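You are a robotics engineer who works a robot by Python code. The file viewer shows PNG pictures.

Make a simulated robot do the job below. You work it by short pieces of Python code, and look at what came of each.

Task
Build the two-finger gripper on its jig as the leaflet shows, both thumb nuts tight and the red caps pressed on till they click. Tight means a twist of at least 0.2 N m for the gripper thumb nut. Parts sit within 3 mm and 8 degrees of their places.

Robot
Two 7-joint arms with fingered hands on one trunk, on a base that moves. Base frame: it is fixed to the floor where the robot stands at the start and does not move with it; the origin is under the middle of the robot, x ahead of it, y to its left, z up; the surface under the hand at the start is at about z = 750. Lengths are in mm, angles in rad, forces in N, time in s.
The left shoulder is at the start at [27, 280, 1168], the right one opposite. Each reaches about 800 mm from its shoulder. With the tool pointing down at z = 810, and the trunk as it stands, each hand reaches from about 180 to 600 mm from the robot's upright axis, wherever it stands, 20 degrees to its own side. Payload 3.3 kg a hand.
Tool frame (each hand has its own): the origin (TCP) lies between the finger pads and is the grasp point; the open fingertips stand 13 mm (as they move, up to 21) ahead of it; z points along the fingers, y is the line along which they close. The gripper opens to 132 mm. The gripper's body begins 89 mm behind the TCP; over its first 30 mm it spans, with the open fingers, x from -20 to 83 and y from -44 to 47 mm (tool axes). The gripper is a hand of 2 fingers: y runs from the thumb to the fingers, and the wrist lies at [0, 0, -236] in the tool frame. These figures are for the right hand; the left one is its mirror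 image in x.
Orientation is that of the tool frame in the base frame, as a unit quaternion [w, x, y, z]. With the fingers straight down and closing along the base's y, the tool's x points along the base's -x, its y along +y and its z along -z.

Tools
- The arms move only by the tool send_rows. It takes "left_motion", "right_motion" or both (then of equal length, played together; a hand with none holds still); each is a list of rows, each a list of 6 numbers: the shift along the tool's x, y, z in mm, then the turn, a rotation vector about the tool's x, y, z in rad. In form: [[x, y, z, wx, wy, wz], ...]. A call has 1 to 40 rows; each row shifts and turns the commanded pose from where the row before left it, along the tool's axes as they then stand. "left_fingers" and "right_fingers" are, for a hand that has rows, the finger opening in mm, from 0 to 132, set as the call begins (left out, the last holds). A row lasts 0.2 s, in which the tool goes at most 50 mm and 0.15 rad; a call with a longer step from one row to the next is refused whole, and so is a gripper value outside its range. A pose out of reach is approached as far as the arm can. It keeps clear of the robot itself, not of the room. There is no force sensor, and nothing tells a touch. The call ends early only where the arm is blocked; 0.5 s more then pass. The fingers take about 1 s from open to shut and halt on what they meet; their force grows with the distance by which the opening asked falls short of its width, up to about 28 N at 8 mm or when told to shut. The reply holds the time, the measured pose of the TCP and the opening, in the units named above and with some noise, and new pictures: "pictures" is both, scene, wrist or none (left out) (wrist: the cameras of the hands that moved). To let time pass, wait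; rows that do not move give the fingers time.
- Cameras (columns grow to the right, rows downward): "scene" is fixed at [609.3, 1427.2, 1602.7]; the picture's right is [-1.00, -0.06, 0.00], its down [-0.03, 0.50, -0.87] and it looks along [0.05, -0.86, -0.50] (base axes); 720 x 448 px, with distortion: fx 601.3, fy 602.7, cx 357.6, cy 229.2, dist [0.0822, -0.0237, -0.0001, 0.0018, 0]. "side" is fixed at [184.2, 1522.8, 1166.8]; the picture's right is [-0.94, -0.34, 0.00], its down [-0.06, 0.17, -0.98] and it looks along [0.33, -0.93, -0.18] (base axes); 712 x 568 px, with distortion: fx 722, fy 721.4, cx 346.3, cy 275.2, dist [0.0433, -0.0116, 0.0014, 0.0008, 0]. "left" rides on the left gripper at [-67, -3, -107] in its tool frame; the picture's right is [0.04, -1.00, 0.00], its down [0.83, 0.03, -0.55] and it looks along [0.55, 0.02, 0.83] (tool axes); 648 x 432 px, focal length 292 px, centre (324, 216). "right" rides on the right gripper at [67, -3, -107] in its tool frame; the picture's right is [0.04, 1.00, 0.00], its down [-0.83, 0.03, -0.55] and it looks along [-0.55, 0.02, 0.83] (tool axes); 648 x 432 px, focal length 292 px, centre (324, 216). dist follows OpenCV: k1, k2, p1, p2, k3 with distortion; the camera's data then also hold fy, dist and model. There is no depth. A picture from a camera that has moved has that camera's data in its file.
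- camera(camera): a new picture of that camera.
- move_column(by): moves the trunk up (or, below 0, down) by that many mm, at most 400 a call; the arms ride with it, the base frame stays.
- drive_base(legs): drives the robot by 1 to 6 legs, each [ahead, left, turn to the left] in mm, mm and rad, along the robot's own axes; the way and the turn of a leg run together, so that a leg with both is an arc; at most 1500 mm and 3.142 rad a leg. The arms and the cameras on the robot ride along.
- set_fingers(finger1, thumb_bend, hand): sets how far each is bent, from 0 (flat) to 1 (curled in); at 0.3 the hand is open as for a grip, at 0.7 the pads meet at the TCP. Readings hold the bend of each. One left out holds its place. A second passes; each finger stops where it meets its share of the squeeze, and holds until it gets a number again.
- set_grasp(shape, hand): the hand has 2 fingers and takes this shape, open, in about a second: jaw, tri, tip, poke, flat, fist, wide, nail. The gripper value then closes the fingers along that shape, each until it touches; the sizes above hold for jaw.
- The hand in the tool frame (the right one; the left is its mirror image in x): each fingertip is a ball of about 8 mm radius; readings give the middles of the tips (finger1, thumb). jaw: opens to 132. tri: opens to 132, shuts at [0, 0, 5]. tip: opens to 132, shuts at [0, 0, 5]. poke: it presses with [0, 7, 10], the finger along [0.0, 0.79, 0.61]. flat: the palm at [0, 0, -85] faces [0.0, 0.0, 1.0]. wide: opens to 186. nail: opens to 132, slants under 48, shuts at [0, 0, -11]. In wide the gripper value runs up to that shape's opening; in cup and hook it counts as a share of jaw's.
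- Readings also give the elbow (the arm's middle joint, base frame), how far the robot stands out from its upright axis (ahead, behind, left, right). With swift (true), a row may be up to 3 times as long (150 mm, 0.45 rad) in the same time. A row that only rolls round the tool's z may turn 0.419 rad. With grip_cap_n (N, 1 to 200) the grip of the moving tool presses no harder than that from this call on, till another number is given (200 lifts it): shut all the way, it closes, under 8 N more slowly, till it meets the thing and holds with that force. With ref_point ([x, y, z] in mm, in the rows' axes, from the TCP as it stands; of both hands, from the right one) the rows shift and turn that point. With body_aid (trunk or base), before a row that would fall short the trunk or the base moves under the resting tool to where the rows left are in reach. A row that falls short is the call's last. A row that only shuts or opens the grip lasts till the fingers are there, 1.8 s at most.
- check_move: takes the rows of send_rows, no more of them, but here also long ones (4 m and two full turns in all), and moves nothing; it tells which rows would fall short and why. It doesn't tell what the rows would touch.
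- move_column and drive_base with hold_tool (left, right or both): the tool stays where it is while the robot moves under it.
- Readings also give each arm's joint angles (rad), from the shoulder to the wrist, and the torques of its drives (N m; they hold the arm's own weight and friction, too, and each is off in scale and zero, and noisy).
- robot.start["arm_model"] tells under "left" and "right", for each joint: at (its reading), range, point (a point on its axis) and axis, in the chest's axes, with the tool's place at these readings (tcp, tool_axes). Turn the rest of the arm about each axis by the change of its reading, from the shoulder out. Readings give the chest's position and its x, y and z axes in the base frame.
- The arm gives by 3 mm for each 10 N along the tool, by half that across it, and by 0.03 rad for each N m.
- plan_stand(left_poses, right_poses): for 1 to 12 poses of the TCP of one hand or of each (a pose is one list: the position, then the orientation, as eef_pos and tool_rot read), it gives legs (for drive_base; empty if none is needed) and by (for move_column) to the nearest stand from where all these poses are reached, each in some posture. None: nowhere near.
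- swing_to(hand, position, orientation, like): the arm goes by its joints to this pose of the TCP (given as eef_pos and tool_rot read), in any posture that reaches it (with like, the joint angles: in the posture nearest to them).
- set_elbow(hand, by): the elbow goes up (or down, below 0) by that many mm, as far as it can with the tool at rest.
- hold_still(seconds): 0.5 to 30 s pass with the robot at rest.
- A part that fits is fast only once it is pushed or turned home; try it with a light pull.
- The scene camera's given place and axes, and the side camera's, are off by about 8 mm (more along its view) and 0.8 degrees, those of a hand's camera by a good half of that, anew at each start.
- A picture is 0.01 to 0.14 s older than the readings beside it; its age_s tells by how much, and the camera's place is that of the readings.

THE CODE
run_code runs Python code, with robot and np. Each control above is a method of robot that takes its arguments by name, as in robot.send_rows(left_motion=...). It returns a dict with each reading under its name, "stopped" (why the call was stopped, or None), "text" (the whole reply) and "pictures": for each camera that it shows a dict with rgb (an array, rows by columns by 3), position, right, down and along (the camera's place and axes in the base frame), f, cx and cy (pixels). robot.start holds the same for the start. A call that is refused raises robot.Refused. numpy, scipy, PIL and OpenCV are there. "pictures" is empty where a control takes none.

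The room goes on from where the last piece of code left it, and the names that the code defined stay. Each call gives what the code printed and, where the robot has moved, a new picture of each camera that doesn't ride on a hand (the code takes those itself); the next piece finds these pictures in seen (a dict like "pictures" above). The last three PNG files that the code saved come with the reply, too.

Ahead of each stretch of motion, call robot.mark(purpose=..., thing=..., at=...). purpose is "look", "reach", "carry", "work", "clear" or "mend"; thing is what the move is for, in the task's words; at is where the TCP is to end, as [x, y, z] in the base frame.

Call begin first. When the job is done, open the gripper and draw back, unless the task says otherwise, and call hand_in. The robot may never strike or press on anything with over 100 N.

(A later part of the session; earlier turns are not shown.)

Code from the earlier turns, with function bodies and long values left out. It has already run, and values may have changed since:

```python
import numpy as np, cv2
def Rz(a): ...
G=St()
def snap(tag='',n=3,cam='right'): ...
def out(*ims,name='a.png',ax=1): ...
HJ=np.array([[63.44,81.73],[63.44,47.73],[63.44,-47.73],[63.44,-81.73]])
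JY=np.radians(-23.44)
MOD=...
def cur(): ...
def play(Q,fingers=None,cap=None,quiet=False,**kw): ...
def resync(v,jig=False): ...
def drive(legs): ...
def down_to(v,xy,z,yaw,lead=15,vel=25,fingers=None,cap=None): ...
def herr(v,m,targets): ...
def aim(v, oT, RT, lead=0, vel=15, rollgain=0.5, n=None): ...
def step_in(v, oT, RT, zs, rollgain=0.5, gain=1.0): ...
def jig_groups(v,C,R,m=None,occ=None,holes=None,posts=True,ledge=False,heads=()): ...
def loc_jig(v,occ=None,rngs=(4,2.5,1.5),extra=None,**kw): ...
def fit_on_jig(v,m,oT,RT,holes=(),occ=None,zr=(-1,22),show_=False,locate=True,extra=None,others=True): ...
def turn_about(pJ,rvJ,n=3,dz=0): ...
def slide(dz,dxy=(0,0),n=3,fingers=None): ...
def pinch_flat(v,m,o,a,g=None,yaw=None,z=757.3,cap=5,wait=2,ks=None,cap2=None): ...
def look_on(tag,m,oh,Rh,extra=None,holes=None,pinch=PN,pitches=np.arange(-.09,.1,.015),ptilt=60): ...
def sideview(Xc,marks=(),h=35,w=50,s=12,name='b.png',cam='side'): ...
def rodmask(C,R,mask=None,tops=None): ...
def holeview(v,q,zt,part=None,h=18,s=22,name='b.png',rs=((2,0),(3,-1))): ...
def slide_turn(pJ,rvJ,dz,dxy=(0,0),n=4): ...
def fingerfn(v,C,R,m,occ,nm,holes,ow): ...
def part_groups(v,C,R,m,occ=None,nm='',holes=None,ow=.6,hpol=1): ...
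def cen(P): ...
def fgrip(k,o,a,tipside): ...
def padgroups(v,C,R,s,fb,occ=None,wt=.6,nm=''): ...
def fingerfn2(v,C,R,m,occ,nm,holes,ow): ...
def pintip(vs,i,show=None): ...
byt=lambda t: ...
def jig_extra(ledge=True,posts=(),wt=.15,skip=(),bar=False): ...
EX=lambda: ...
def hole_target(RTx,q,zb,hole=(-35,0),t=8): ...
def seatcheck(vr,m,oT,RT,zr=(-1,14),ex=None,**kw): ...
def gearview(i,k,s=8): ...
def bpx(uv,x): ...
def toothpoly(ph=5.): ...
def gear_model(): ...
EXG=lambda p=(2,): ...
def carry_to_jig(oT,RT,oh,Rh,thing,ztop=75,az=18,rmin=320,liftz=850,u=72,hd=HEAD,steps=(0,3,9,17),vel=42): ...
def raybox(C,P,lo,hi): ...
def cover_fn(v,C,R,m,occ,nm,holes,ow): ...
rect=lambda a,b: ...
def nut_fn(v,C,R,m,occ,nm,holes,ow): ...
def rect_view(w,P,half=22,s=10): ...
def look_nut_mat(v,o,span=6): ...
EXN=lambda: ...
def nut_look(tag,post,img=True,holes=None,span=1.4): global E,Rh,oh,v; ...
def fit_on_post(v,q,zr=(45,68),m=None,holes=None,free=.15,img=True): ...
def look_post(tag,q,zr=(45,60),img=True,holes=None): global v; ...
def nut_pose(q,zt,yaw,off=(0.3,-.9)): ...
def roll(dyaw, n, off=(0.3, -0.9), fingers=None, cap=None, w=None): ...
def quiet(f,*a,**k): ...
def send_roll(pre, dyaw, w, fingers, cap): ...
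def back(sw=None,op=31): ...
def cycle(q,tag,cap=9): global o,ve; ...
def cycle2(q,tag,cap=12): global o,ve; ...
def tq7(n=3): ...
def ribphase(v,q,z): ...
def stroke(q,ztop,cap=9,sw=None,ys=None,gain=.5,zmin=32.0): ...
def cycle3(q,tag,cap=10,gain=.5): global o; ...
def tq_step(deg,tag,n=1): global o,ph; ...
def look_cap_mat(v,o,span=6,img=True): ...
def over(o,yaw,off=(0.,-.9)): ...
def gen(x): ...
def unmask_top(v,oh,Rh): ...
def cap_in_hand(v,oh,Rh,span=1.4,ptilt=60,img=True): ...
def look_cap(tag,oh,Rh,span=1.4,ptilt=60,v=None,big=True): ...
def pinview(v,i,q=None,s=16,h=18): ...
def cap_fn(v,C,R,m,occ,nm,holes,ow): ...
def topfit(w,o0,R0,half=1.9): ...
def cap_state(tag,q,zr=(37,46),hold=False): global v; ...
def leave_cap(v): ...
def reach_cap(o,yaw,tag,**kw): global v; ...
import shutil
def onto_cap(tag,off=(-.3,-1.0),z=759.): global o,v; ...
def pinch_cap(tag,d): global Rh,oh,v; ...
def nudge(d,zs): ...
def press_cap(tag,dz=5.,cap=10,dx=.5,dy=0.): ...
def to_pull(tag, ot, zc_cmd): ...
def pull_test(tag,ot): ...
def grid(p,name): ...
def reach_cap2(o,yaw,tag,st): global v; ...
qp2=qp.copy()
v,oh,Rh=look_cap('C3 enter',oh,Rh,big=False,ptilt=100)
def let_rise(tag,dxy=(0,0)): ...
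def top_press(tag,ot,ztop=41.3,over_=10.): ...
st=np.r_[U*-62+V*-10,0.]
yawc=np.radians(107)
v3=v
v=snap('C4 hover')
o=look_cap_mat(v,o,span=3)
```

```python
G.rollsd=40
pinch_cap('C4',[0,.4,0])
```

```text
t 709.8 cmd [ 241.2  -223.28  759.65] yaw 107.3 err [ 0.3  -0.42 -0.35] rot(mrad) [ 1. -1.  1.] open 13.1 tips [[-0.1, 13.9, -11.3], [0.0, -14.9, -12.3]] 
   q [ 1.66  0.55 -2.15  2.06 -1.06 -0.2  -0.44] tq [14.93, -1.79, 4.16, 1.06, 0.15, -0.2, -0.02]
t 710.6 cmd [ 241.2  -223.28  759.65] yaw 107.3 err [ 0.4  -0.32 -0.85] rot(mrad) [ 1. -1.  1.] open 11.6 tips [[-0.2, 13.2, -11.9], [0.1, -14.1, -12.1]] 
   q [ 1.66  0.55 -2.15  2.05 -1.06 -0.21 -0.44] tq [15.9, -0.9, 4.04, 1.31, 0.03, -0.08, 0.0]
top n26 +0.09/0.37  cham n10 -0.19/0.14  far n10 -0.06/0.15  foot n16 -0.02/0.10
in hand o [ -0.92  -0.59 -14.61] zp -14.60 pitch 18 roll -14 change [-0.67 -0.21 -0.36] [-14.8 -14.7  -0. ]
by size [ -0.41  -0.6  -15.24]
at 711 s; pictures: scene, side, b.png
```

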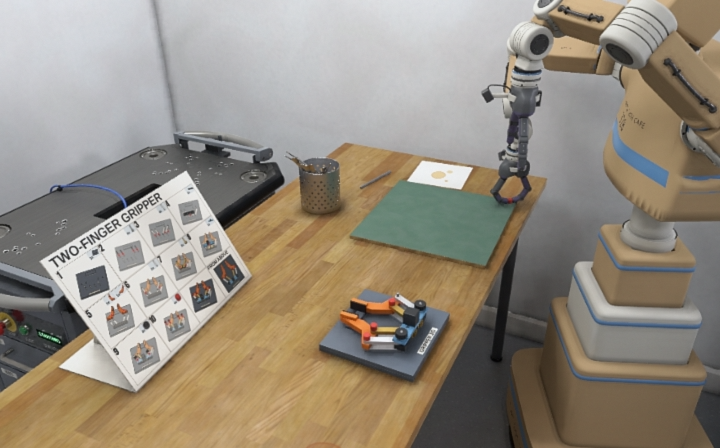

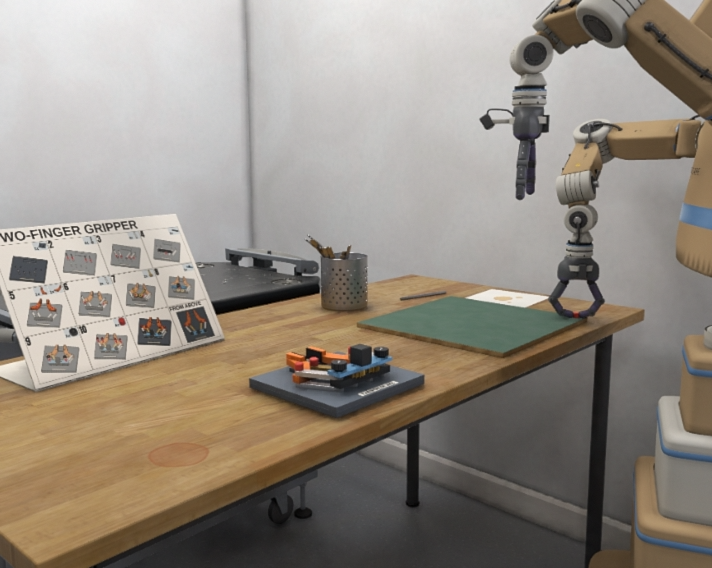

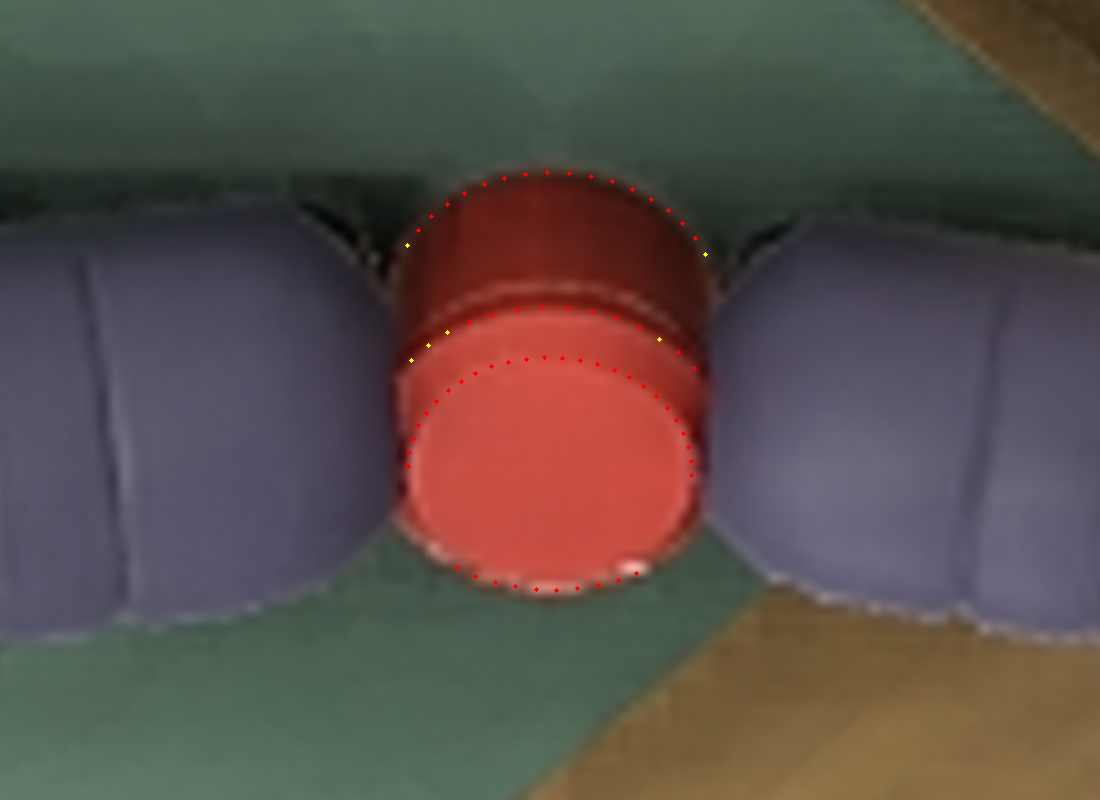

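```python
resync(v); yj=np.radians(105); ip=3
oT=np.r_[HJ[ip],40.]; RT=Rz(yj-JY)
r=carry_to_jig(oT,RT,oh,Rh,'red cap',ztop=86,az=18,rmin=320,liftz=845,u=72)
if r:
    G.zp=(oh[2]+.2,.6); v,oh,Rh=look_cap('C4 over',oh,Rh); herr(v,MOD['cap'],[HJ[ip]]); print('by size',topfit(v,oh,Rh,1.7)[0])
    x1_,im1=pintip([v],3); out(pinview(v,3),pinview(v3,3),name='c.png')
```

```text
stand [232.96 358.89   0.3 ] 320 24.326763776743334 q [581.34 313.22 841.41   1.84   0.01   0.02]
base [224.5  359.4    0.31] None
t 716.9 cmd [572.93 314.08 841.41] yaw 105.3 err [ 4.77  1.82 -1.51] rot(mrad) [5. 3. 4.] open 11.6 tips [[-0.2, 13.2, -11.9], [0.1, -14.1, -12.1]] 
   q [ 1.84  0.26 -1.96  2.04 -1.2   0.04  0.21] tq [15.55, -0.82, 3.92, 0.03, 0.05, 0.06, -0.03]
top n23 +0.05/0.22  cham n7 -0.17/0.06  far n10 -0.01/0.26  foot n16 -0.03/0.15
in hand o [ -0.92  -0.59 -14.71] zp -14.69 pitch 3 roll 20 change [ 0.08 -0.16 -0.1 ] [33.6 15.6  0.1]
e-x n2 +0.07/0.13  e+x n40 -0.04/0.10  e+y n10 +0.09/0.18  e-y n59 +0.04/0.05  ledge n3 +0.72/0.48  pl0 n10 +0.74/0.19  pl1 n1 -0.06/0.00  pl5 n33 +0.10/0.35  pl6 n86 +0.33/0.87  pl7 n19 +0.53/0.59  pl8 n31 -0.29/1.11  pl9 n17 +0.21/0.23  pl10 n10 +0.56/0.30  pl11 n24 +0.52/0.18
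jig fit d [-0.22 -2.02  0.04  2.44 -0.01 -1.49] sd [0.38 0.16 0.22 1.05 1.7  0.43] 
  tcpJ [ 59.2  -83.57  70.28] tool-cmd [ 3.85  0.39 -1.12] [6.1 1.  1.8]
hole bottoms - pins: [[-4.25, -0.58, 73.19]] tilt mrad [ -9. -34.]
by size [ -0.52  -0.59 -15.27]
arc295 n14 -0.00/0.07  sil295 n12 +0.21/0.15
pin 3 tip offset [0.32 0.75] [0.05 0.05]
at 717 s; pictures: scene, side, a.png, b.png, c.png
```

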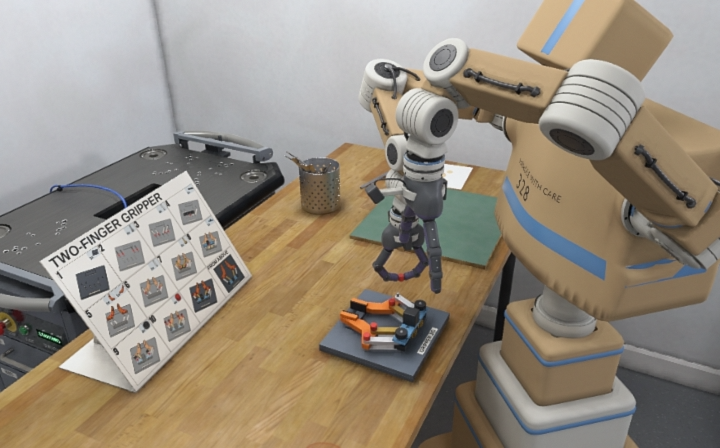

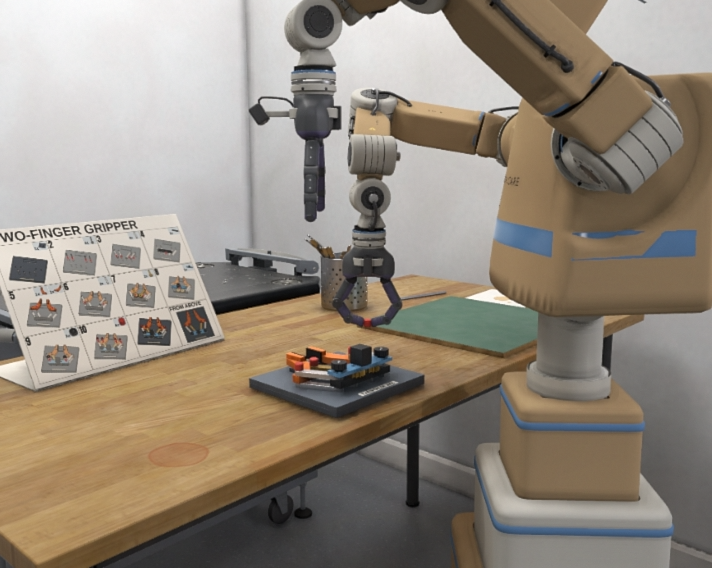

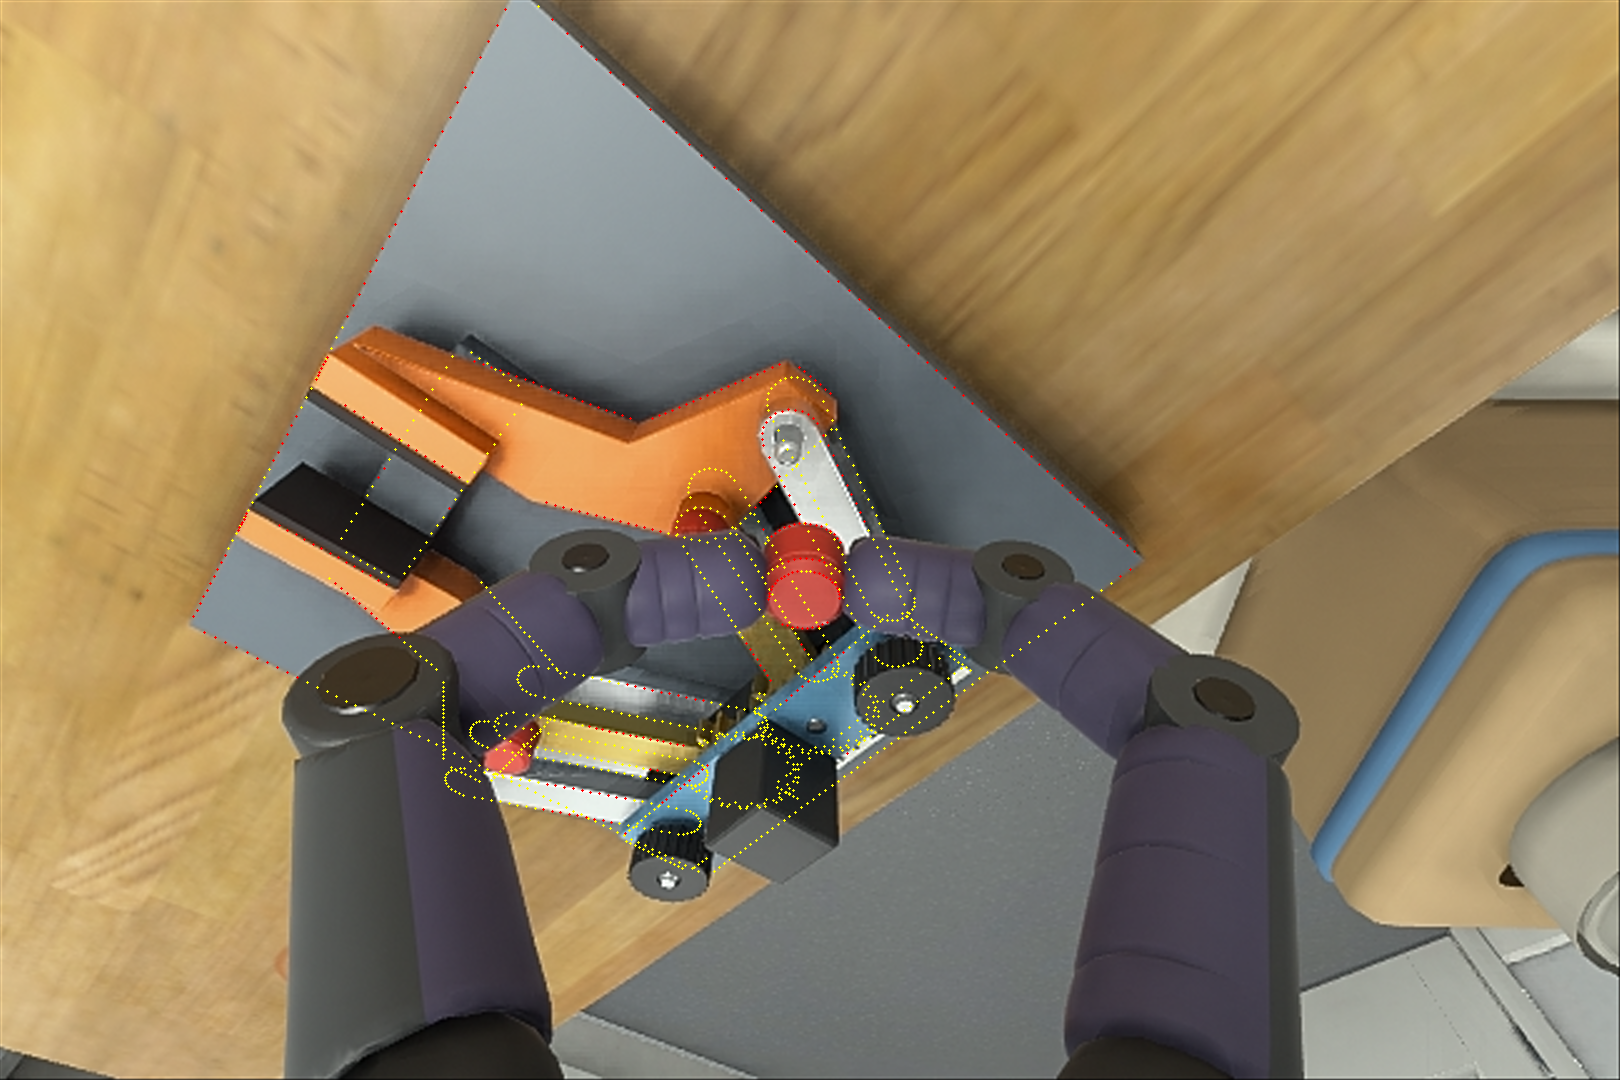

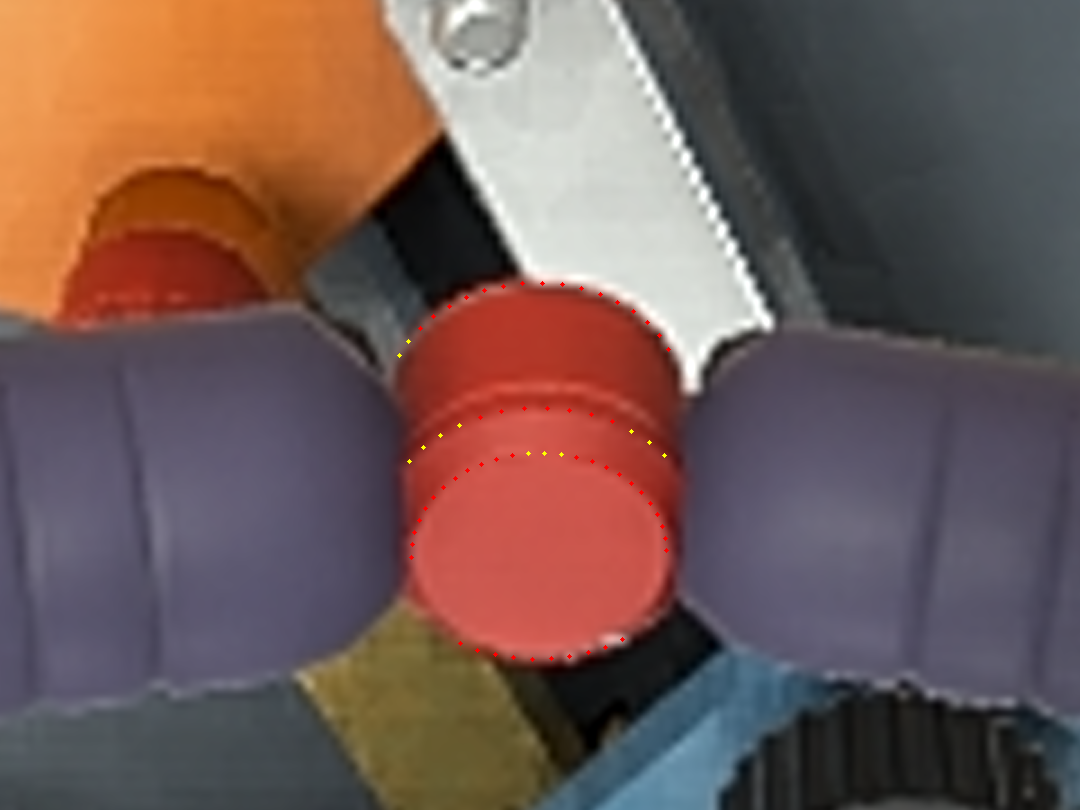

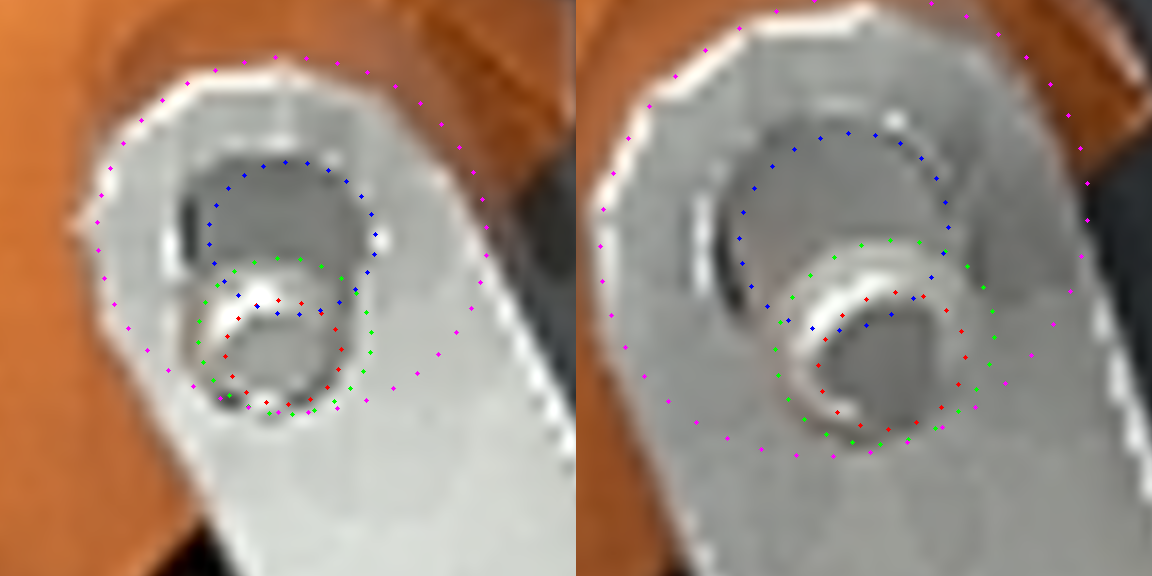

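```python
qp=HJ[3]+[.35,.5]; qp2=HJ[3]+[.15,.3]
aim(v,np.r_[qp,52.],RT,lead=11,vel=12,rollgain=.3)
G.zp=(oh[2],.5); v,oh,Rh=look_cap('C4 low',oh,Rh); E=herr(v,MOD['cap'],[qp]); print('by size',topfit(v,oh,Rh,1.7)[0])
```

```text
t 718.9 cmd [581.66 313.72 807.29] yaw 105.3 err [ 1.14  2.38 -1.29] rot(mrad) [-1.  1.  3.] open 11.6 tips [[-0.2, 13.2, -11.9], [0.1, -14.1, -12.1]] 
   q [ 1.75  0.26 -2.    1.96 -1.16 -0.02  0.13] tq [17.29, -1.16, 4.29, 0.09, -0.07, 0.04, 0.06]
top n24 +0.10/0.29  cham n7 -0.21/0.03  far n10 -0.09/0.29  foot n17 +0.05/0.19
in hand o [ -0.9   -0.56 -14.73] zp -14.72 pitch 11 roll 1 change [-0.02  0.12 -0.03] [-18.7  -8.2  -0.1]
e-x n1 +0.13/0.00  e+x n37 -0.02/0.10  e+y n10 +0.07/0.11  e-y n59 +0.03/0.05  ledge n2 +0.96/0.40  pl0 n15 +0.81/0.22  pl5 n18 +0.16/0.21  pl6 n67 +0.15/1.28  pl7 n14 +0.62/0.38  pl8 n21 +0.63/0.25  pl9 n35 +0.11/0.24  pl10 n34 -0.67/0.49  pl11 n29 +0.52/0.21
jig fit d [-0.15 -1.95  0.04  2.8  -0.95 -0.74] sd [0.28 0.11 0.2  0.92 1.44 0.4 ] 
  tcpJ [ 64.13 -81.14  36.4 ] tool-cmd [ 0.61  1.02 -0.9 ] [ 0.7 -1.   1.3]
hole bottoms - pins: [[0.13, 1.25, 39.33]] tilt mrad [ 8. -6.]
by size [ -0.48  -0.57 -15.36]
at 719 s; pictures: scene, side, a.png, b.png
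```

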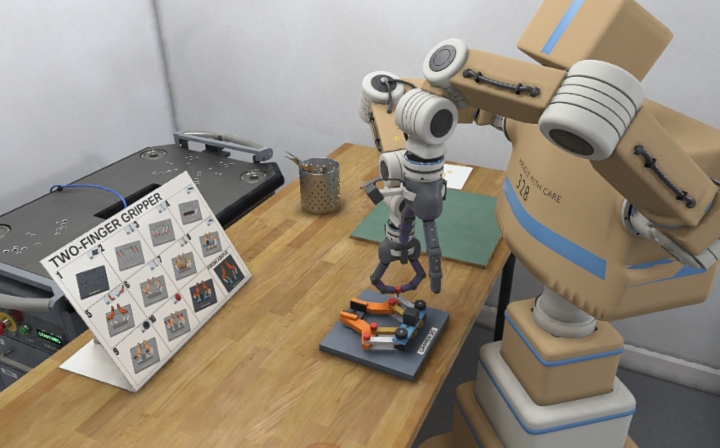

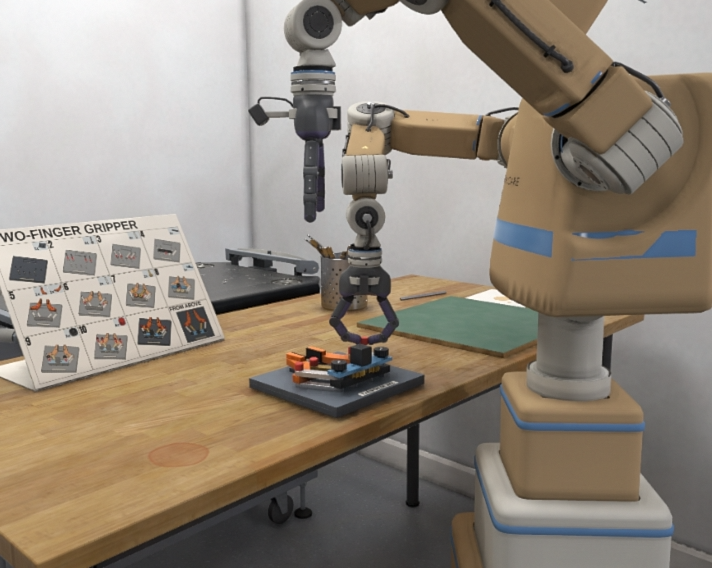

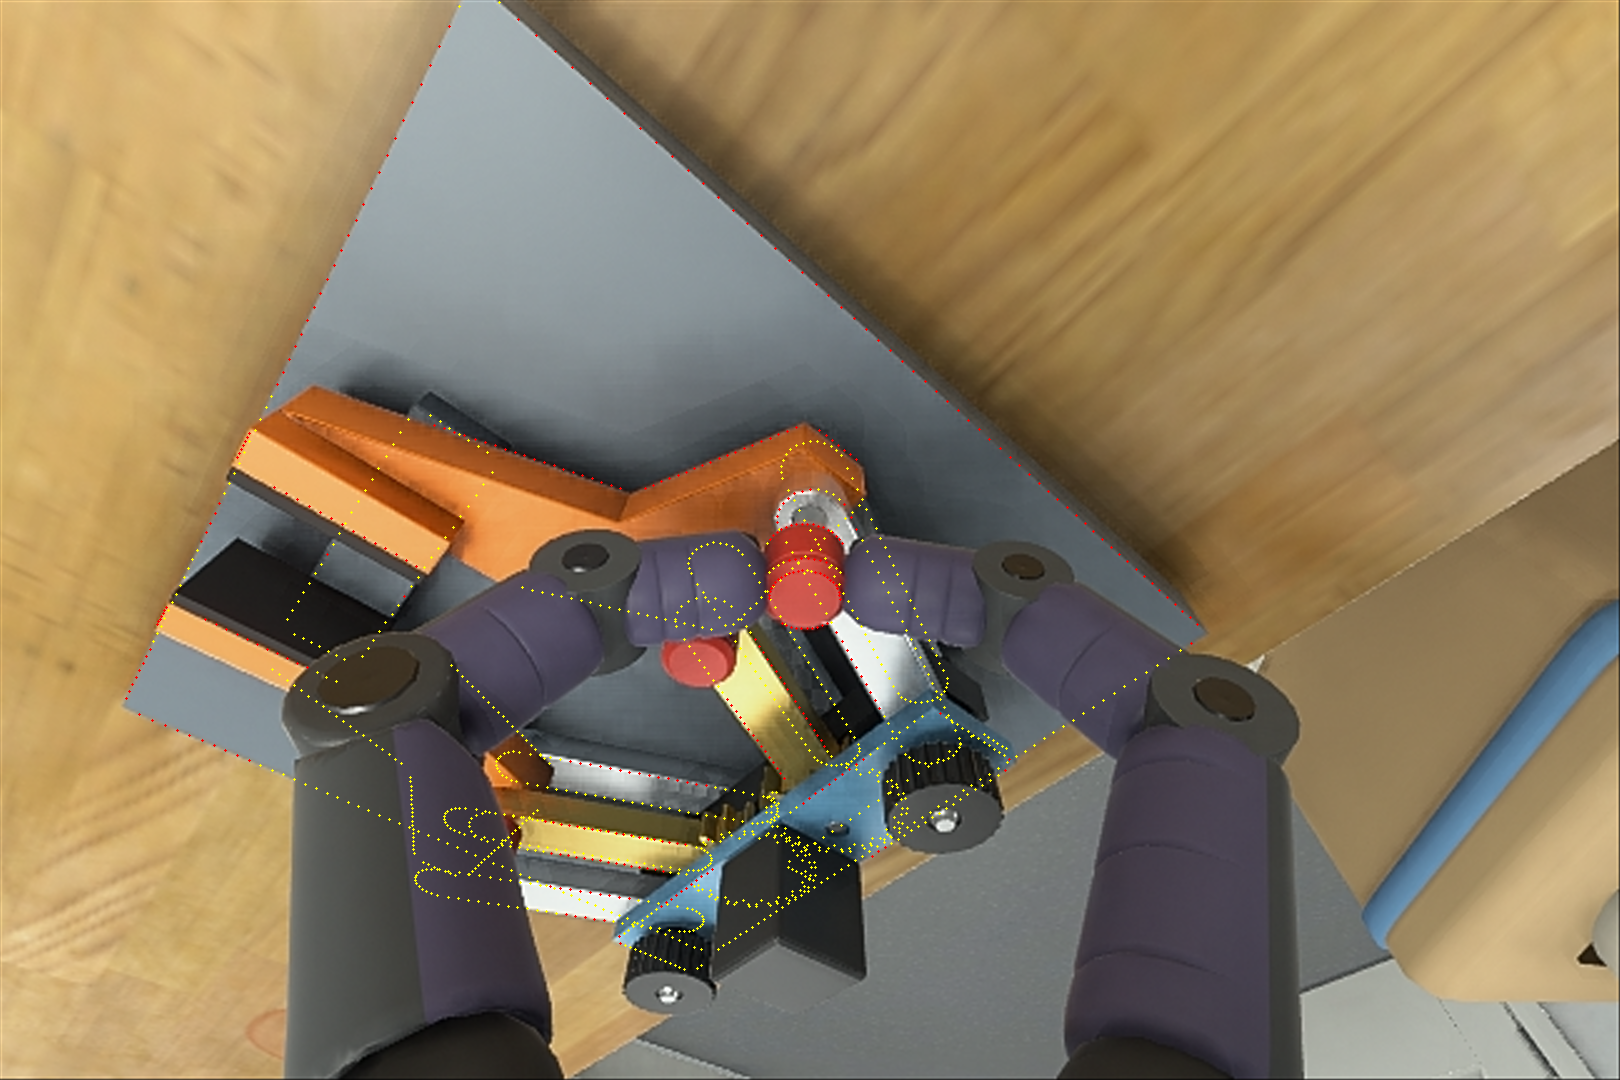

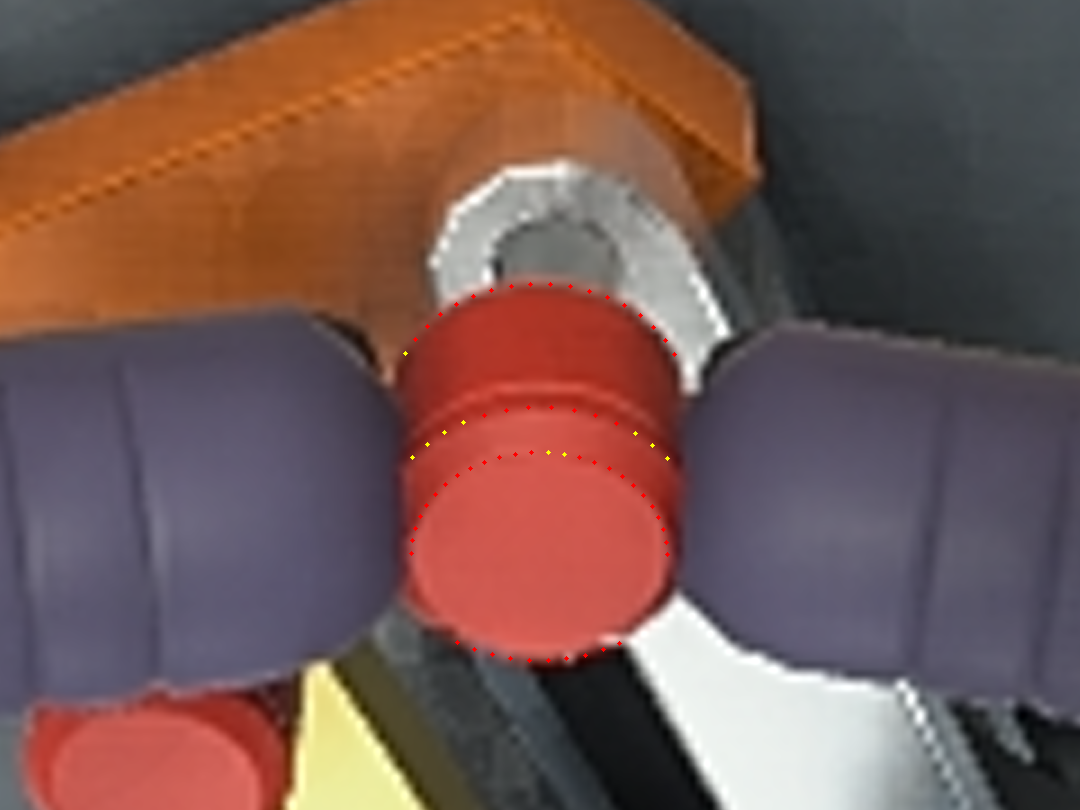

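```python
nudge(-.8*E[0,:2],[-.4,-1.])
G.zp=(oh[2],.5); v,oh,Rh=look_cap('C4 low2',oh,Rh,big=False); E=herr(v,MOD['cap'],[qp])
```

```text
t 719.6 cmd [581.77 313.86 805.4 ] yaw 105.4 err [ 0.03  0.24 -0.3 ] rot(mrad) [0. 1. 1.] open 11.6 tips [[-0.2, 13.2, -11.9], [0.1, -14.1, -12.1]] 
   q [ 1.75  0.26 -2.    1.97 -1.16 -0.03  0.14] tq [16.37, -1.26, 4.11, -0.07, 0.12, 0.0, -0.05]
top n25 +0.05/0.24  cham n7 -0.14/0.06  far n10 -0.09/0.31  foot n17 +0.01/0.20
in hand o [ -0.87  -0.57 -14.8 ] zp -14.80 pitch 8 roll 4 change [ 0.04 -0.02 -0.08] [2.8 3.3 0. ]
e-x n1 +0.06/0.00  e+x n37 -0.03/0.07  e+y n10 +0.08/0.06  e-y n59 +0.03/0.05  pl0 n27 +0.48/0.75  pl5 n18 +0.15/0.26  pl6 n67 +0.20/1.18  pl7 n13 +0.54/0.41  pl8 n22 +0.56/0.30  pl9 n35 +0.07/0.22  pl10 n37 -0.62/0.69  pl11 n32 +0.53/0.16
jig fit d [-0.2  -0.63  0.67  1.62  0.07 -0.74] sd [0.28 0.1  0.2  0.9  1.41 0.4 ] 
  tcpJ [ 63.74 -82.24  36.08] tool-cmd [-0.3   0.02  0.69] [0.6 0.  0.4]
hole bottoms - pins: [[-0.19, 0.12, 39.09]] tilt mrad [ 6. -9.]
at 720 s; pictures: scene, side, b.png
```

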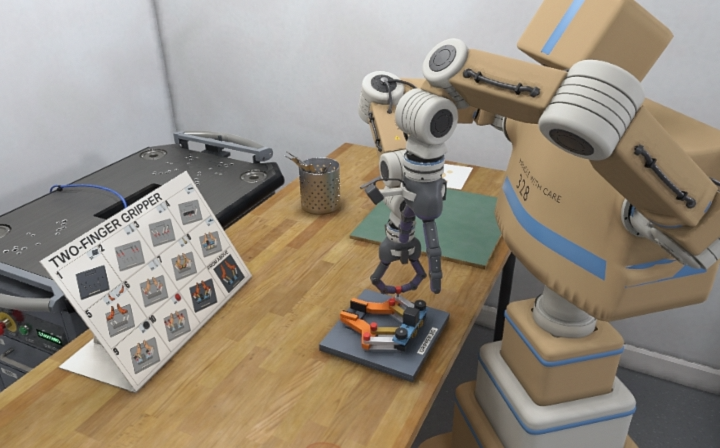

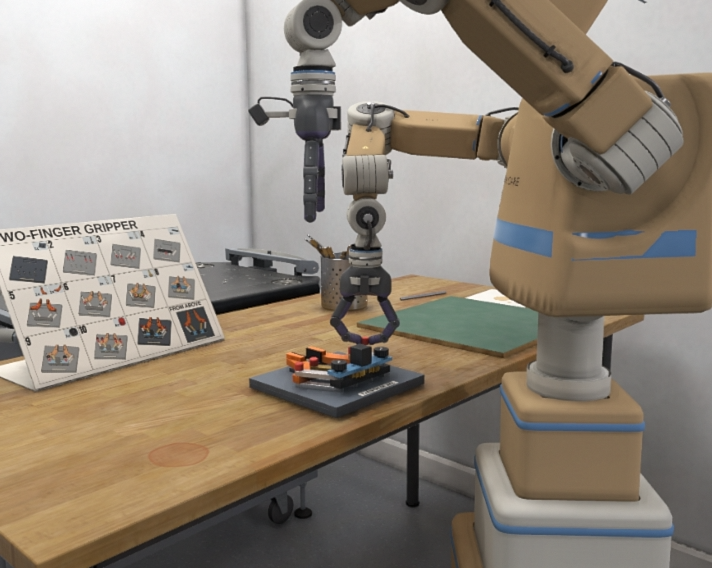

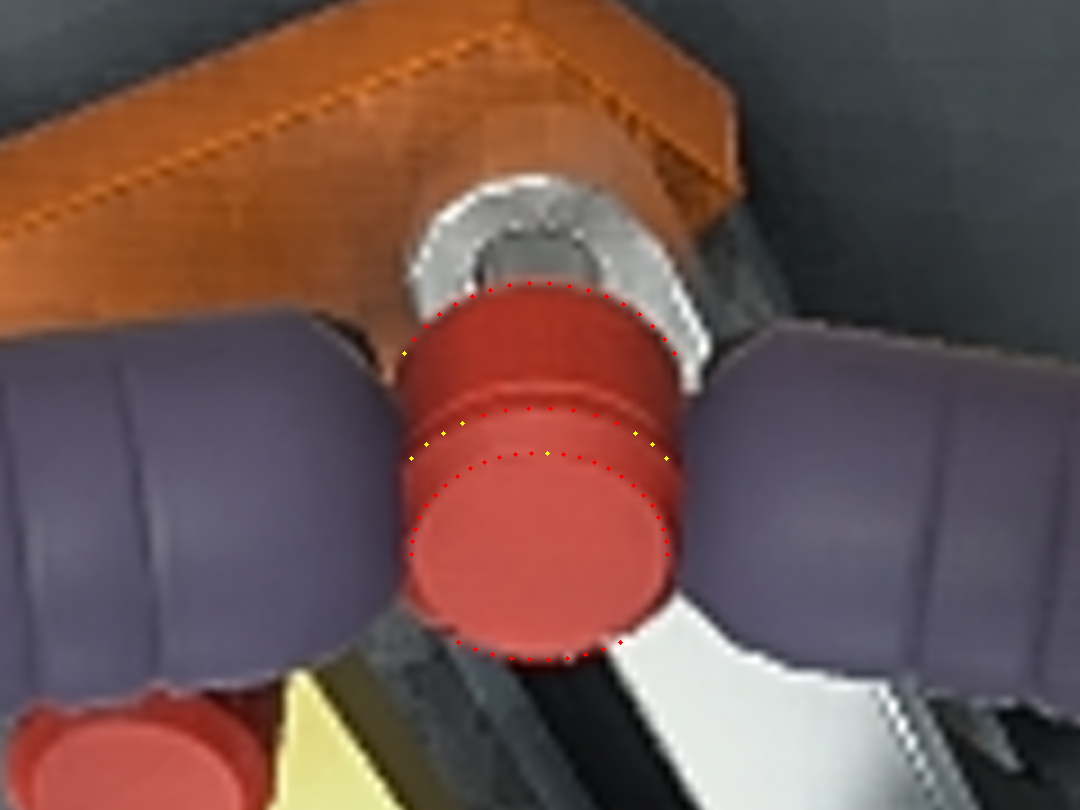

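```python
nudge([.15,0.],[-1.2,-3.2,-5.5,-7.5])
G.rollsd=150; G.zp=(oh[2],.8); v,oh,Rh=look_cap('C4 enter',oh,Rh,big=False,ptilt=100); E=herr(v,MOD['cap'],[qp]); print('top',v['pJ'][0]-np.r_[qp,0])
```

```text
t 720.7 cmd [581.6  313.82 798.58] yaw 105.4 err [ 1.1   2.68 -0.88] rot(mrad) [-2.  2.  1.] open 10.9 tips [[0.1, 12.3, -12.2], [0.1, -14.1, -12.1]] 
   q [ 1.73  0.26 -2.02  1.95 -1.15 -0.04  0.12] tq [16.63, -1.29, 4.22, 0.17, 0.07, -0.3, 0.03]
top n26 +0.03/0.32  cham n6 -0.11/0.21  far n10 -0.07/0.36  foot n16 -0.02/0.16
in hand o [ -1.2   -0.68 -14.56] zp -14.58 pitch -3 roll -18 change [-0.28 -0.01  0.22] [-22.3  10.8  -0.1]
e+x n36 -0.06/0.12  e+y n12 +0.04/0.02  e-y n59 +0.04/0.05  ledge n1 +1.42/0.00  pl0 n22 +0.73/0.34  pl5 n18 +0.09/0.19  pl6 n67 +0.20/1.26  pl7 n10 +0.59/0.40  pl8 n17 +0.60/0.32  pl9 n32 +0.16/0.19  pl10 n35 -0.64/0.60  pl11 n30 +0.53/0.14
jig fit d [ 0.03 -2.89  0.85  2.71 -0.37 -0.56] sd [0.28 0.09 0.21 0.9  1.46 0.4 ] 
  tcpJ [ 64.14 -81.87  28.98] tool-cmd [0.38 0.24 0.4 ] [-0.3  1.   0. ]
hole bottoms - pins: [[-0.03, 0.56, 31.74]] tilt mrad [-5. 14.]
top [ 0.06  0.71 43.54]
at 721 s; pictures: scene, side, b.png
```

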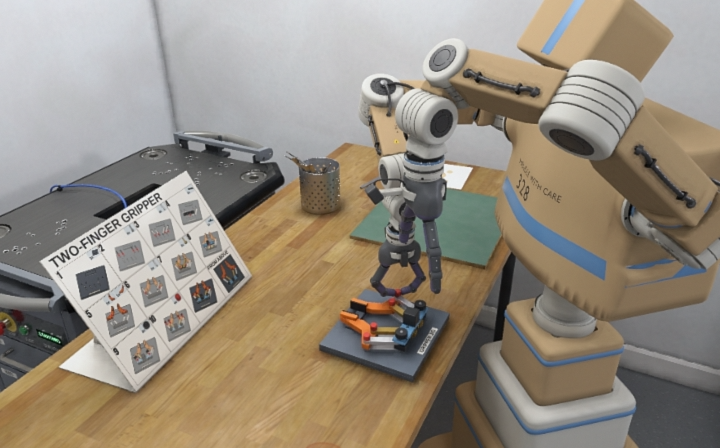

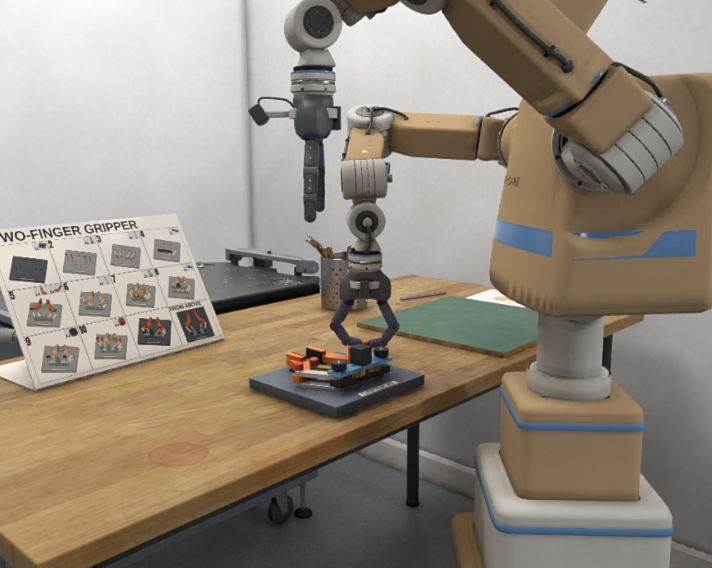

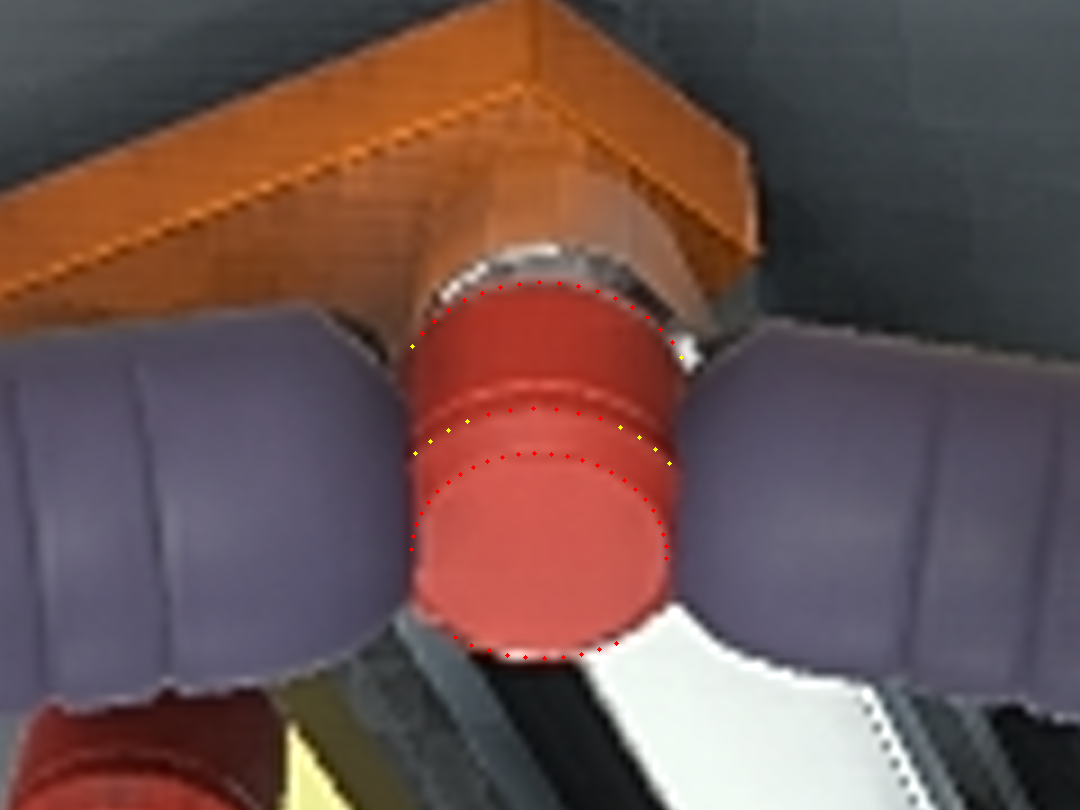

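```python
resync(v,True); s=cur(); z0=v['tJ'][2]; up=42.-z0
play([s+[0,0,-2.,0,0,0]],quiet=True)
robot.mark(purpose='work',thing='red cap',at=(s[:3]+[0,0,up-6]).tolist())
play([s+[0,0,z,0,0,0] for z in (-2,1,up*.62,up)],fingers=22,cap=5)
o_,ot=cap_state('C4 free',qp2,zr=(38,47)); v4f=v
fit_on_post(v,HJ[2]+[.2,.15],(38,43),m=MOD['cap'],free=.25,img=False)
```

```text
t 723.2 cmd [581.98 314.07 812.  ] yaw 105.4 err [-1.28 -0.17 -0.9 ] rot(mrad) [-0.  0.  1.] open 21.3 tips [[0.2, 18.4, -9.7], [0.3, -20.3, -10.9]] 
   q [ 1.76  0.27 -1.99  1.98 -1.17 -0.02  0.14] tq [16.56, -0.88, 4.28, -0.18, -0.04, 0.01, 0.07]
top n20 +0.08/0.18  cham n14 +0.02/0.16  far n10 -0.30/0.38  foot n18 -0.06/0.07
on post: top z 41.27 dxy [0.43 0.4 ] tilt [-5.  6.] sd 0.36 in tool [-1.41 -0.85  0.94]
tcpJ [ 64.23 -82.66  42.21] by size: tool [-1.19 -0.86  0.53] J-q [ 0.57  0.24 41.68]
top n8 -0.04/0.07  cham n2 -0.17/0.06  far n10 -0.09/0.06
on post: top z 40.96 dxy [0.19 0.12] tilt [-8. -0.] sd 0.3 in tool [-27.68 -21.75   1.36]
at 723 s; pictures: scene, side, b.png
```

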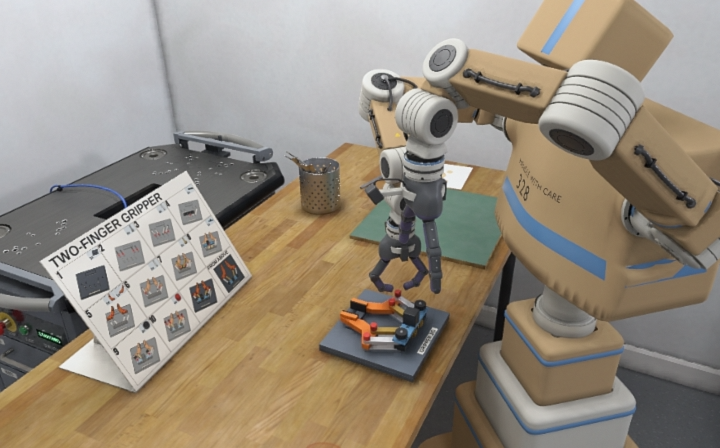

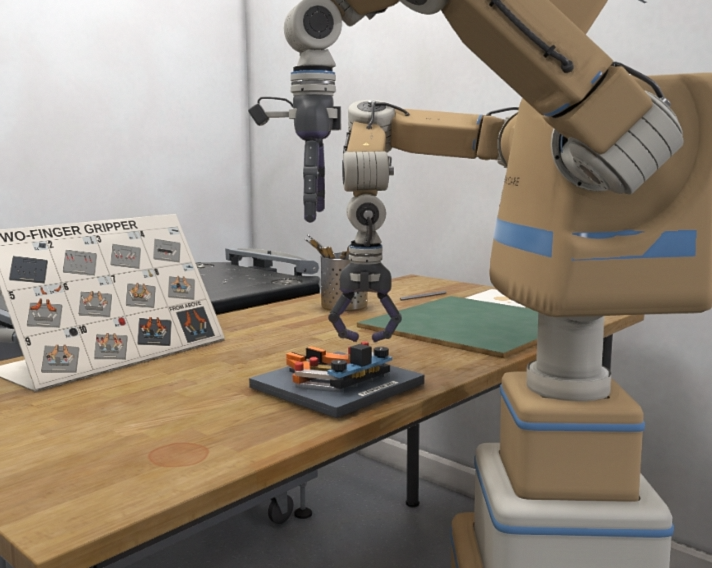

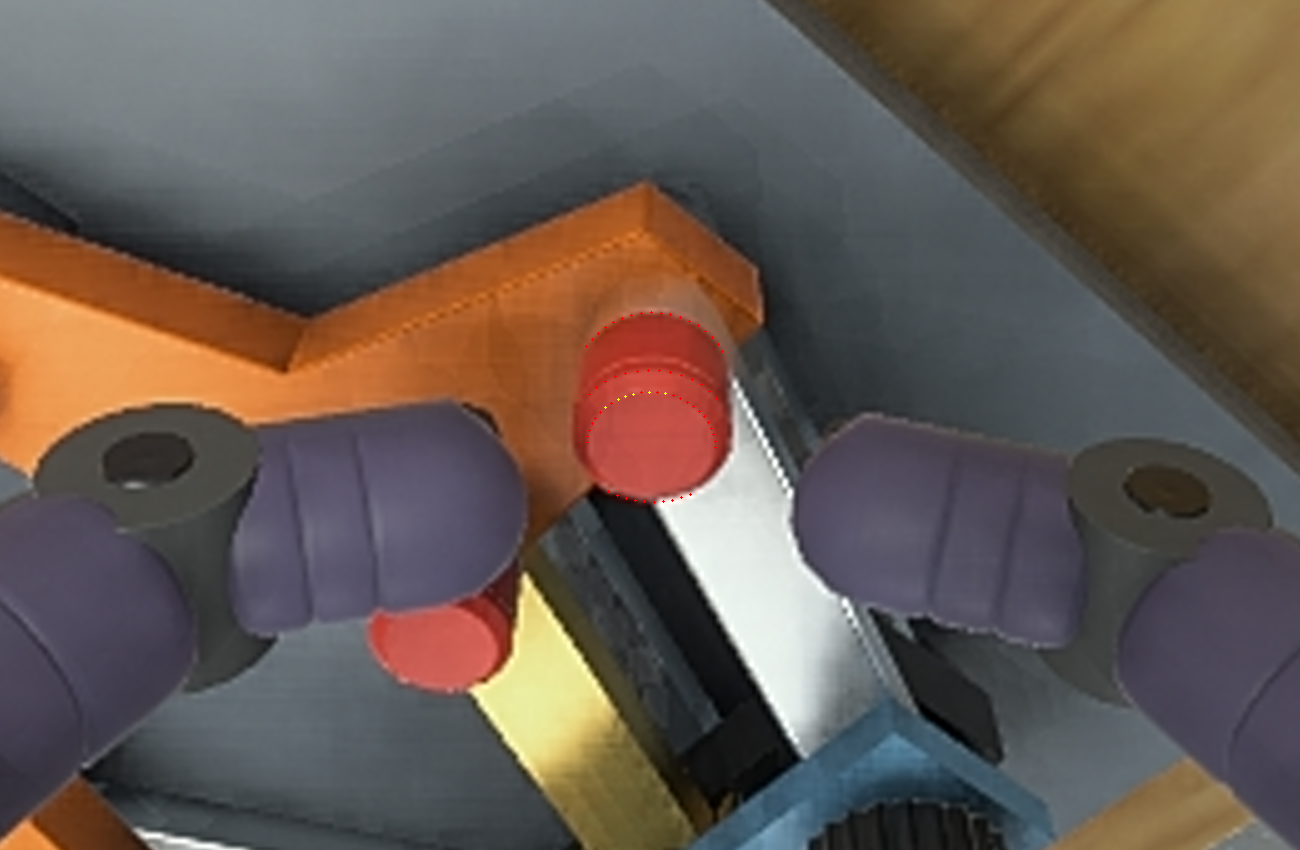

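```python
o_,ot2=top_press('C4 top',ot*[.6,1,1]); print('pin in tool',v['tRJ'].T@(np.r_[qp,40]-v['tJ']))
```

```text
closed to 0.2
t 726.0 cmd [581.33 314.16 798.4 ] yaw 105.4 err [-0.23  4.14  5.3 ] rot(mrad) [-0. -3.  1.] open 0.2 tips [[0.2, 3.7, -12.6], [0.3, -6.9, -13.7]] 
   q [ 1.74  0.26 -2.    1.95 -1.16 -0.03  0.13] tq [8.76, -1.14, 1.04, -0.14, 0.26, -0.54, -0.01]
top n1 -0.13/0.00  cham n10 -0.90/0.74  foot n18 +0.25/0.16
on post: top z 42.67 dxy [0.5  0.31] tilt [-27. -54.] sd 0.42 in tool [ 0.87 -0.43 -7.47]
tcpJ [ 63.26 -80.68  35.2 ] by size: tool [ 0.73 -0.35 -7.56] J-q [ 0.34  0.37 42.76]
pin in tool [ 0.77 -0.11 -4.8 ]
at 726 s; pictures: scene, side, b.png
```

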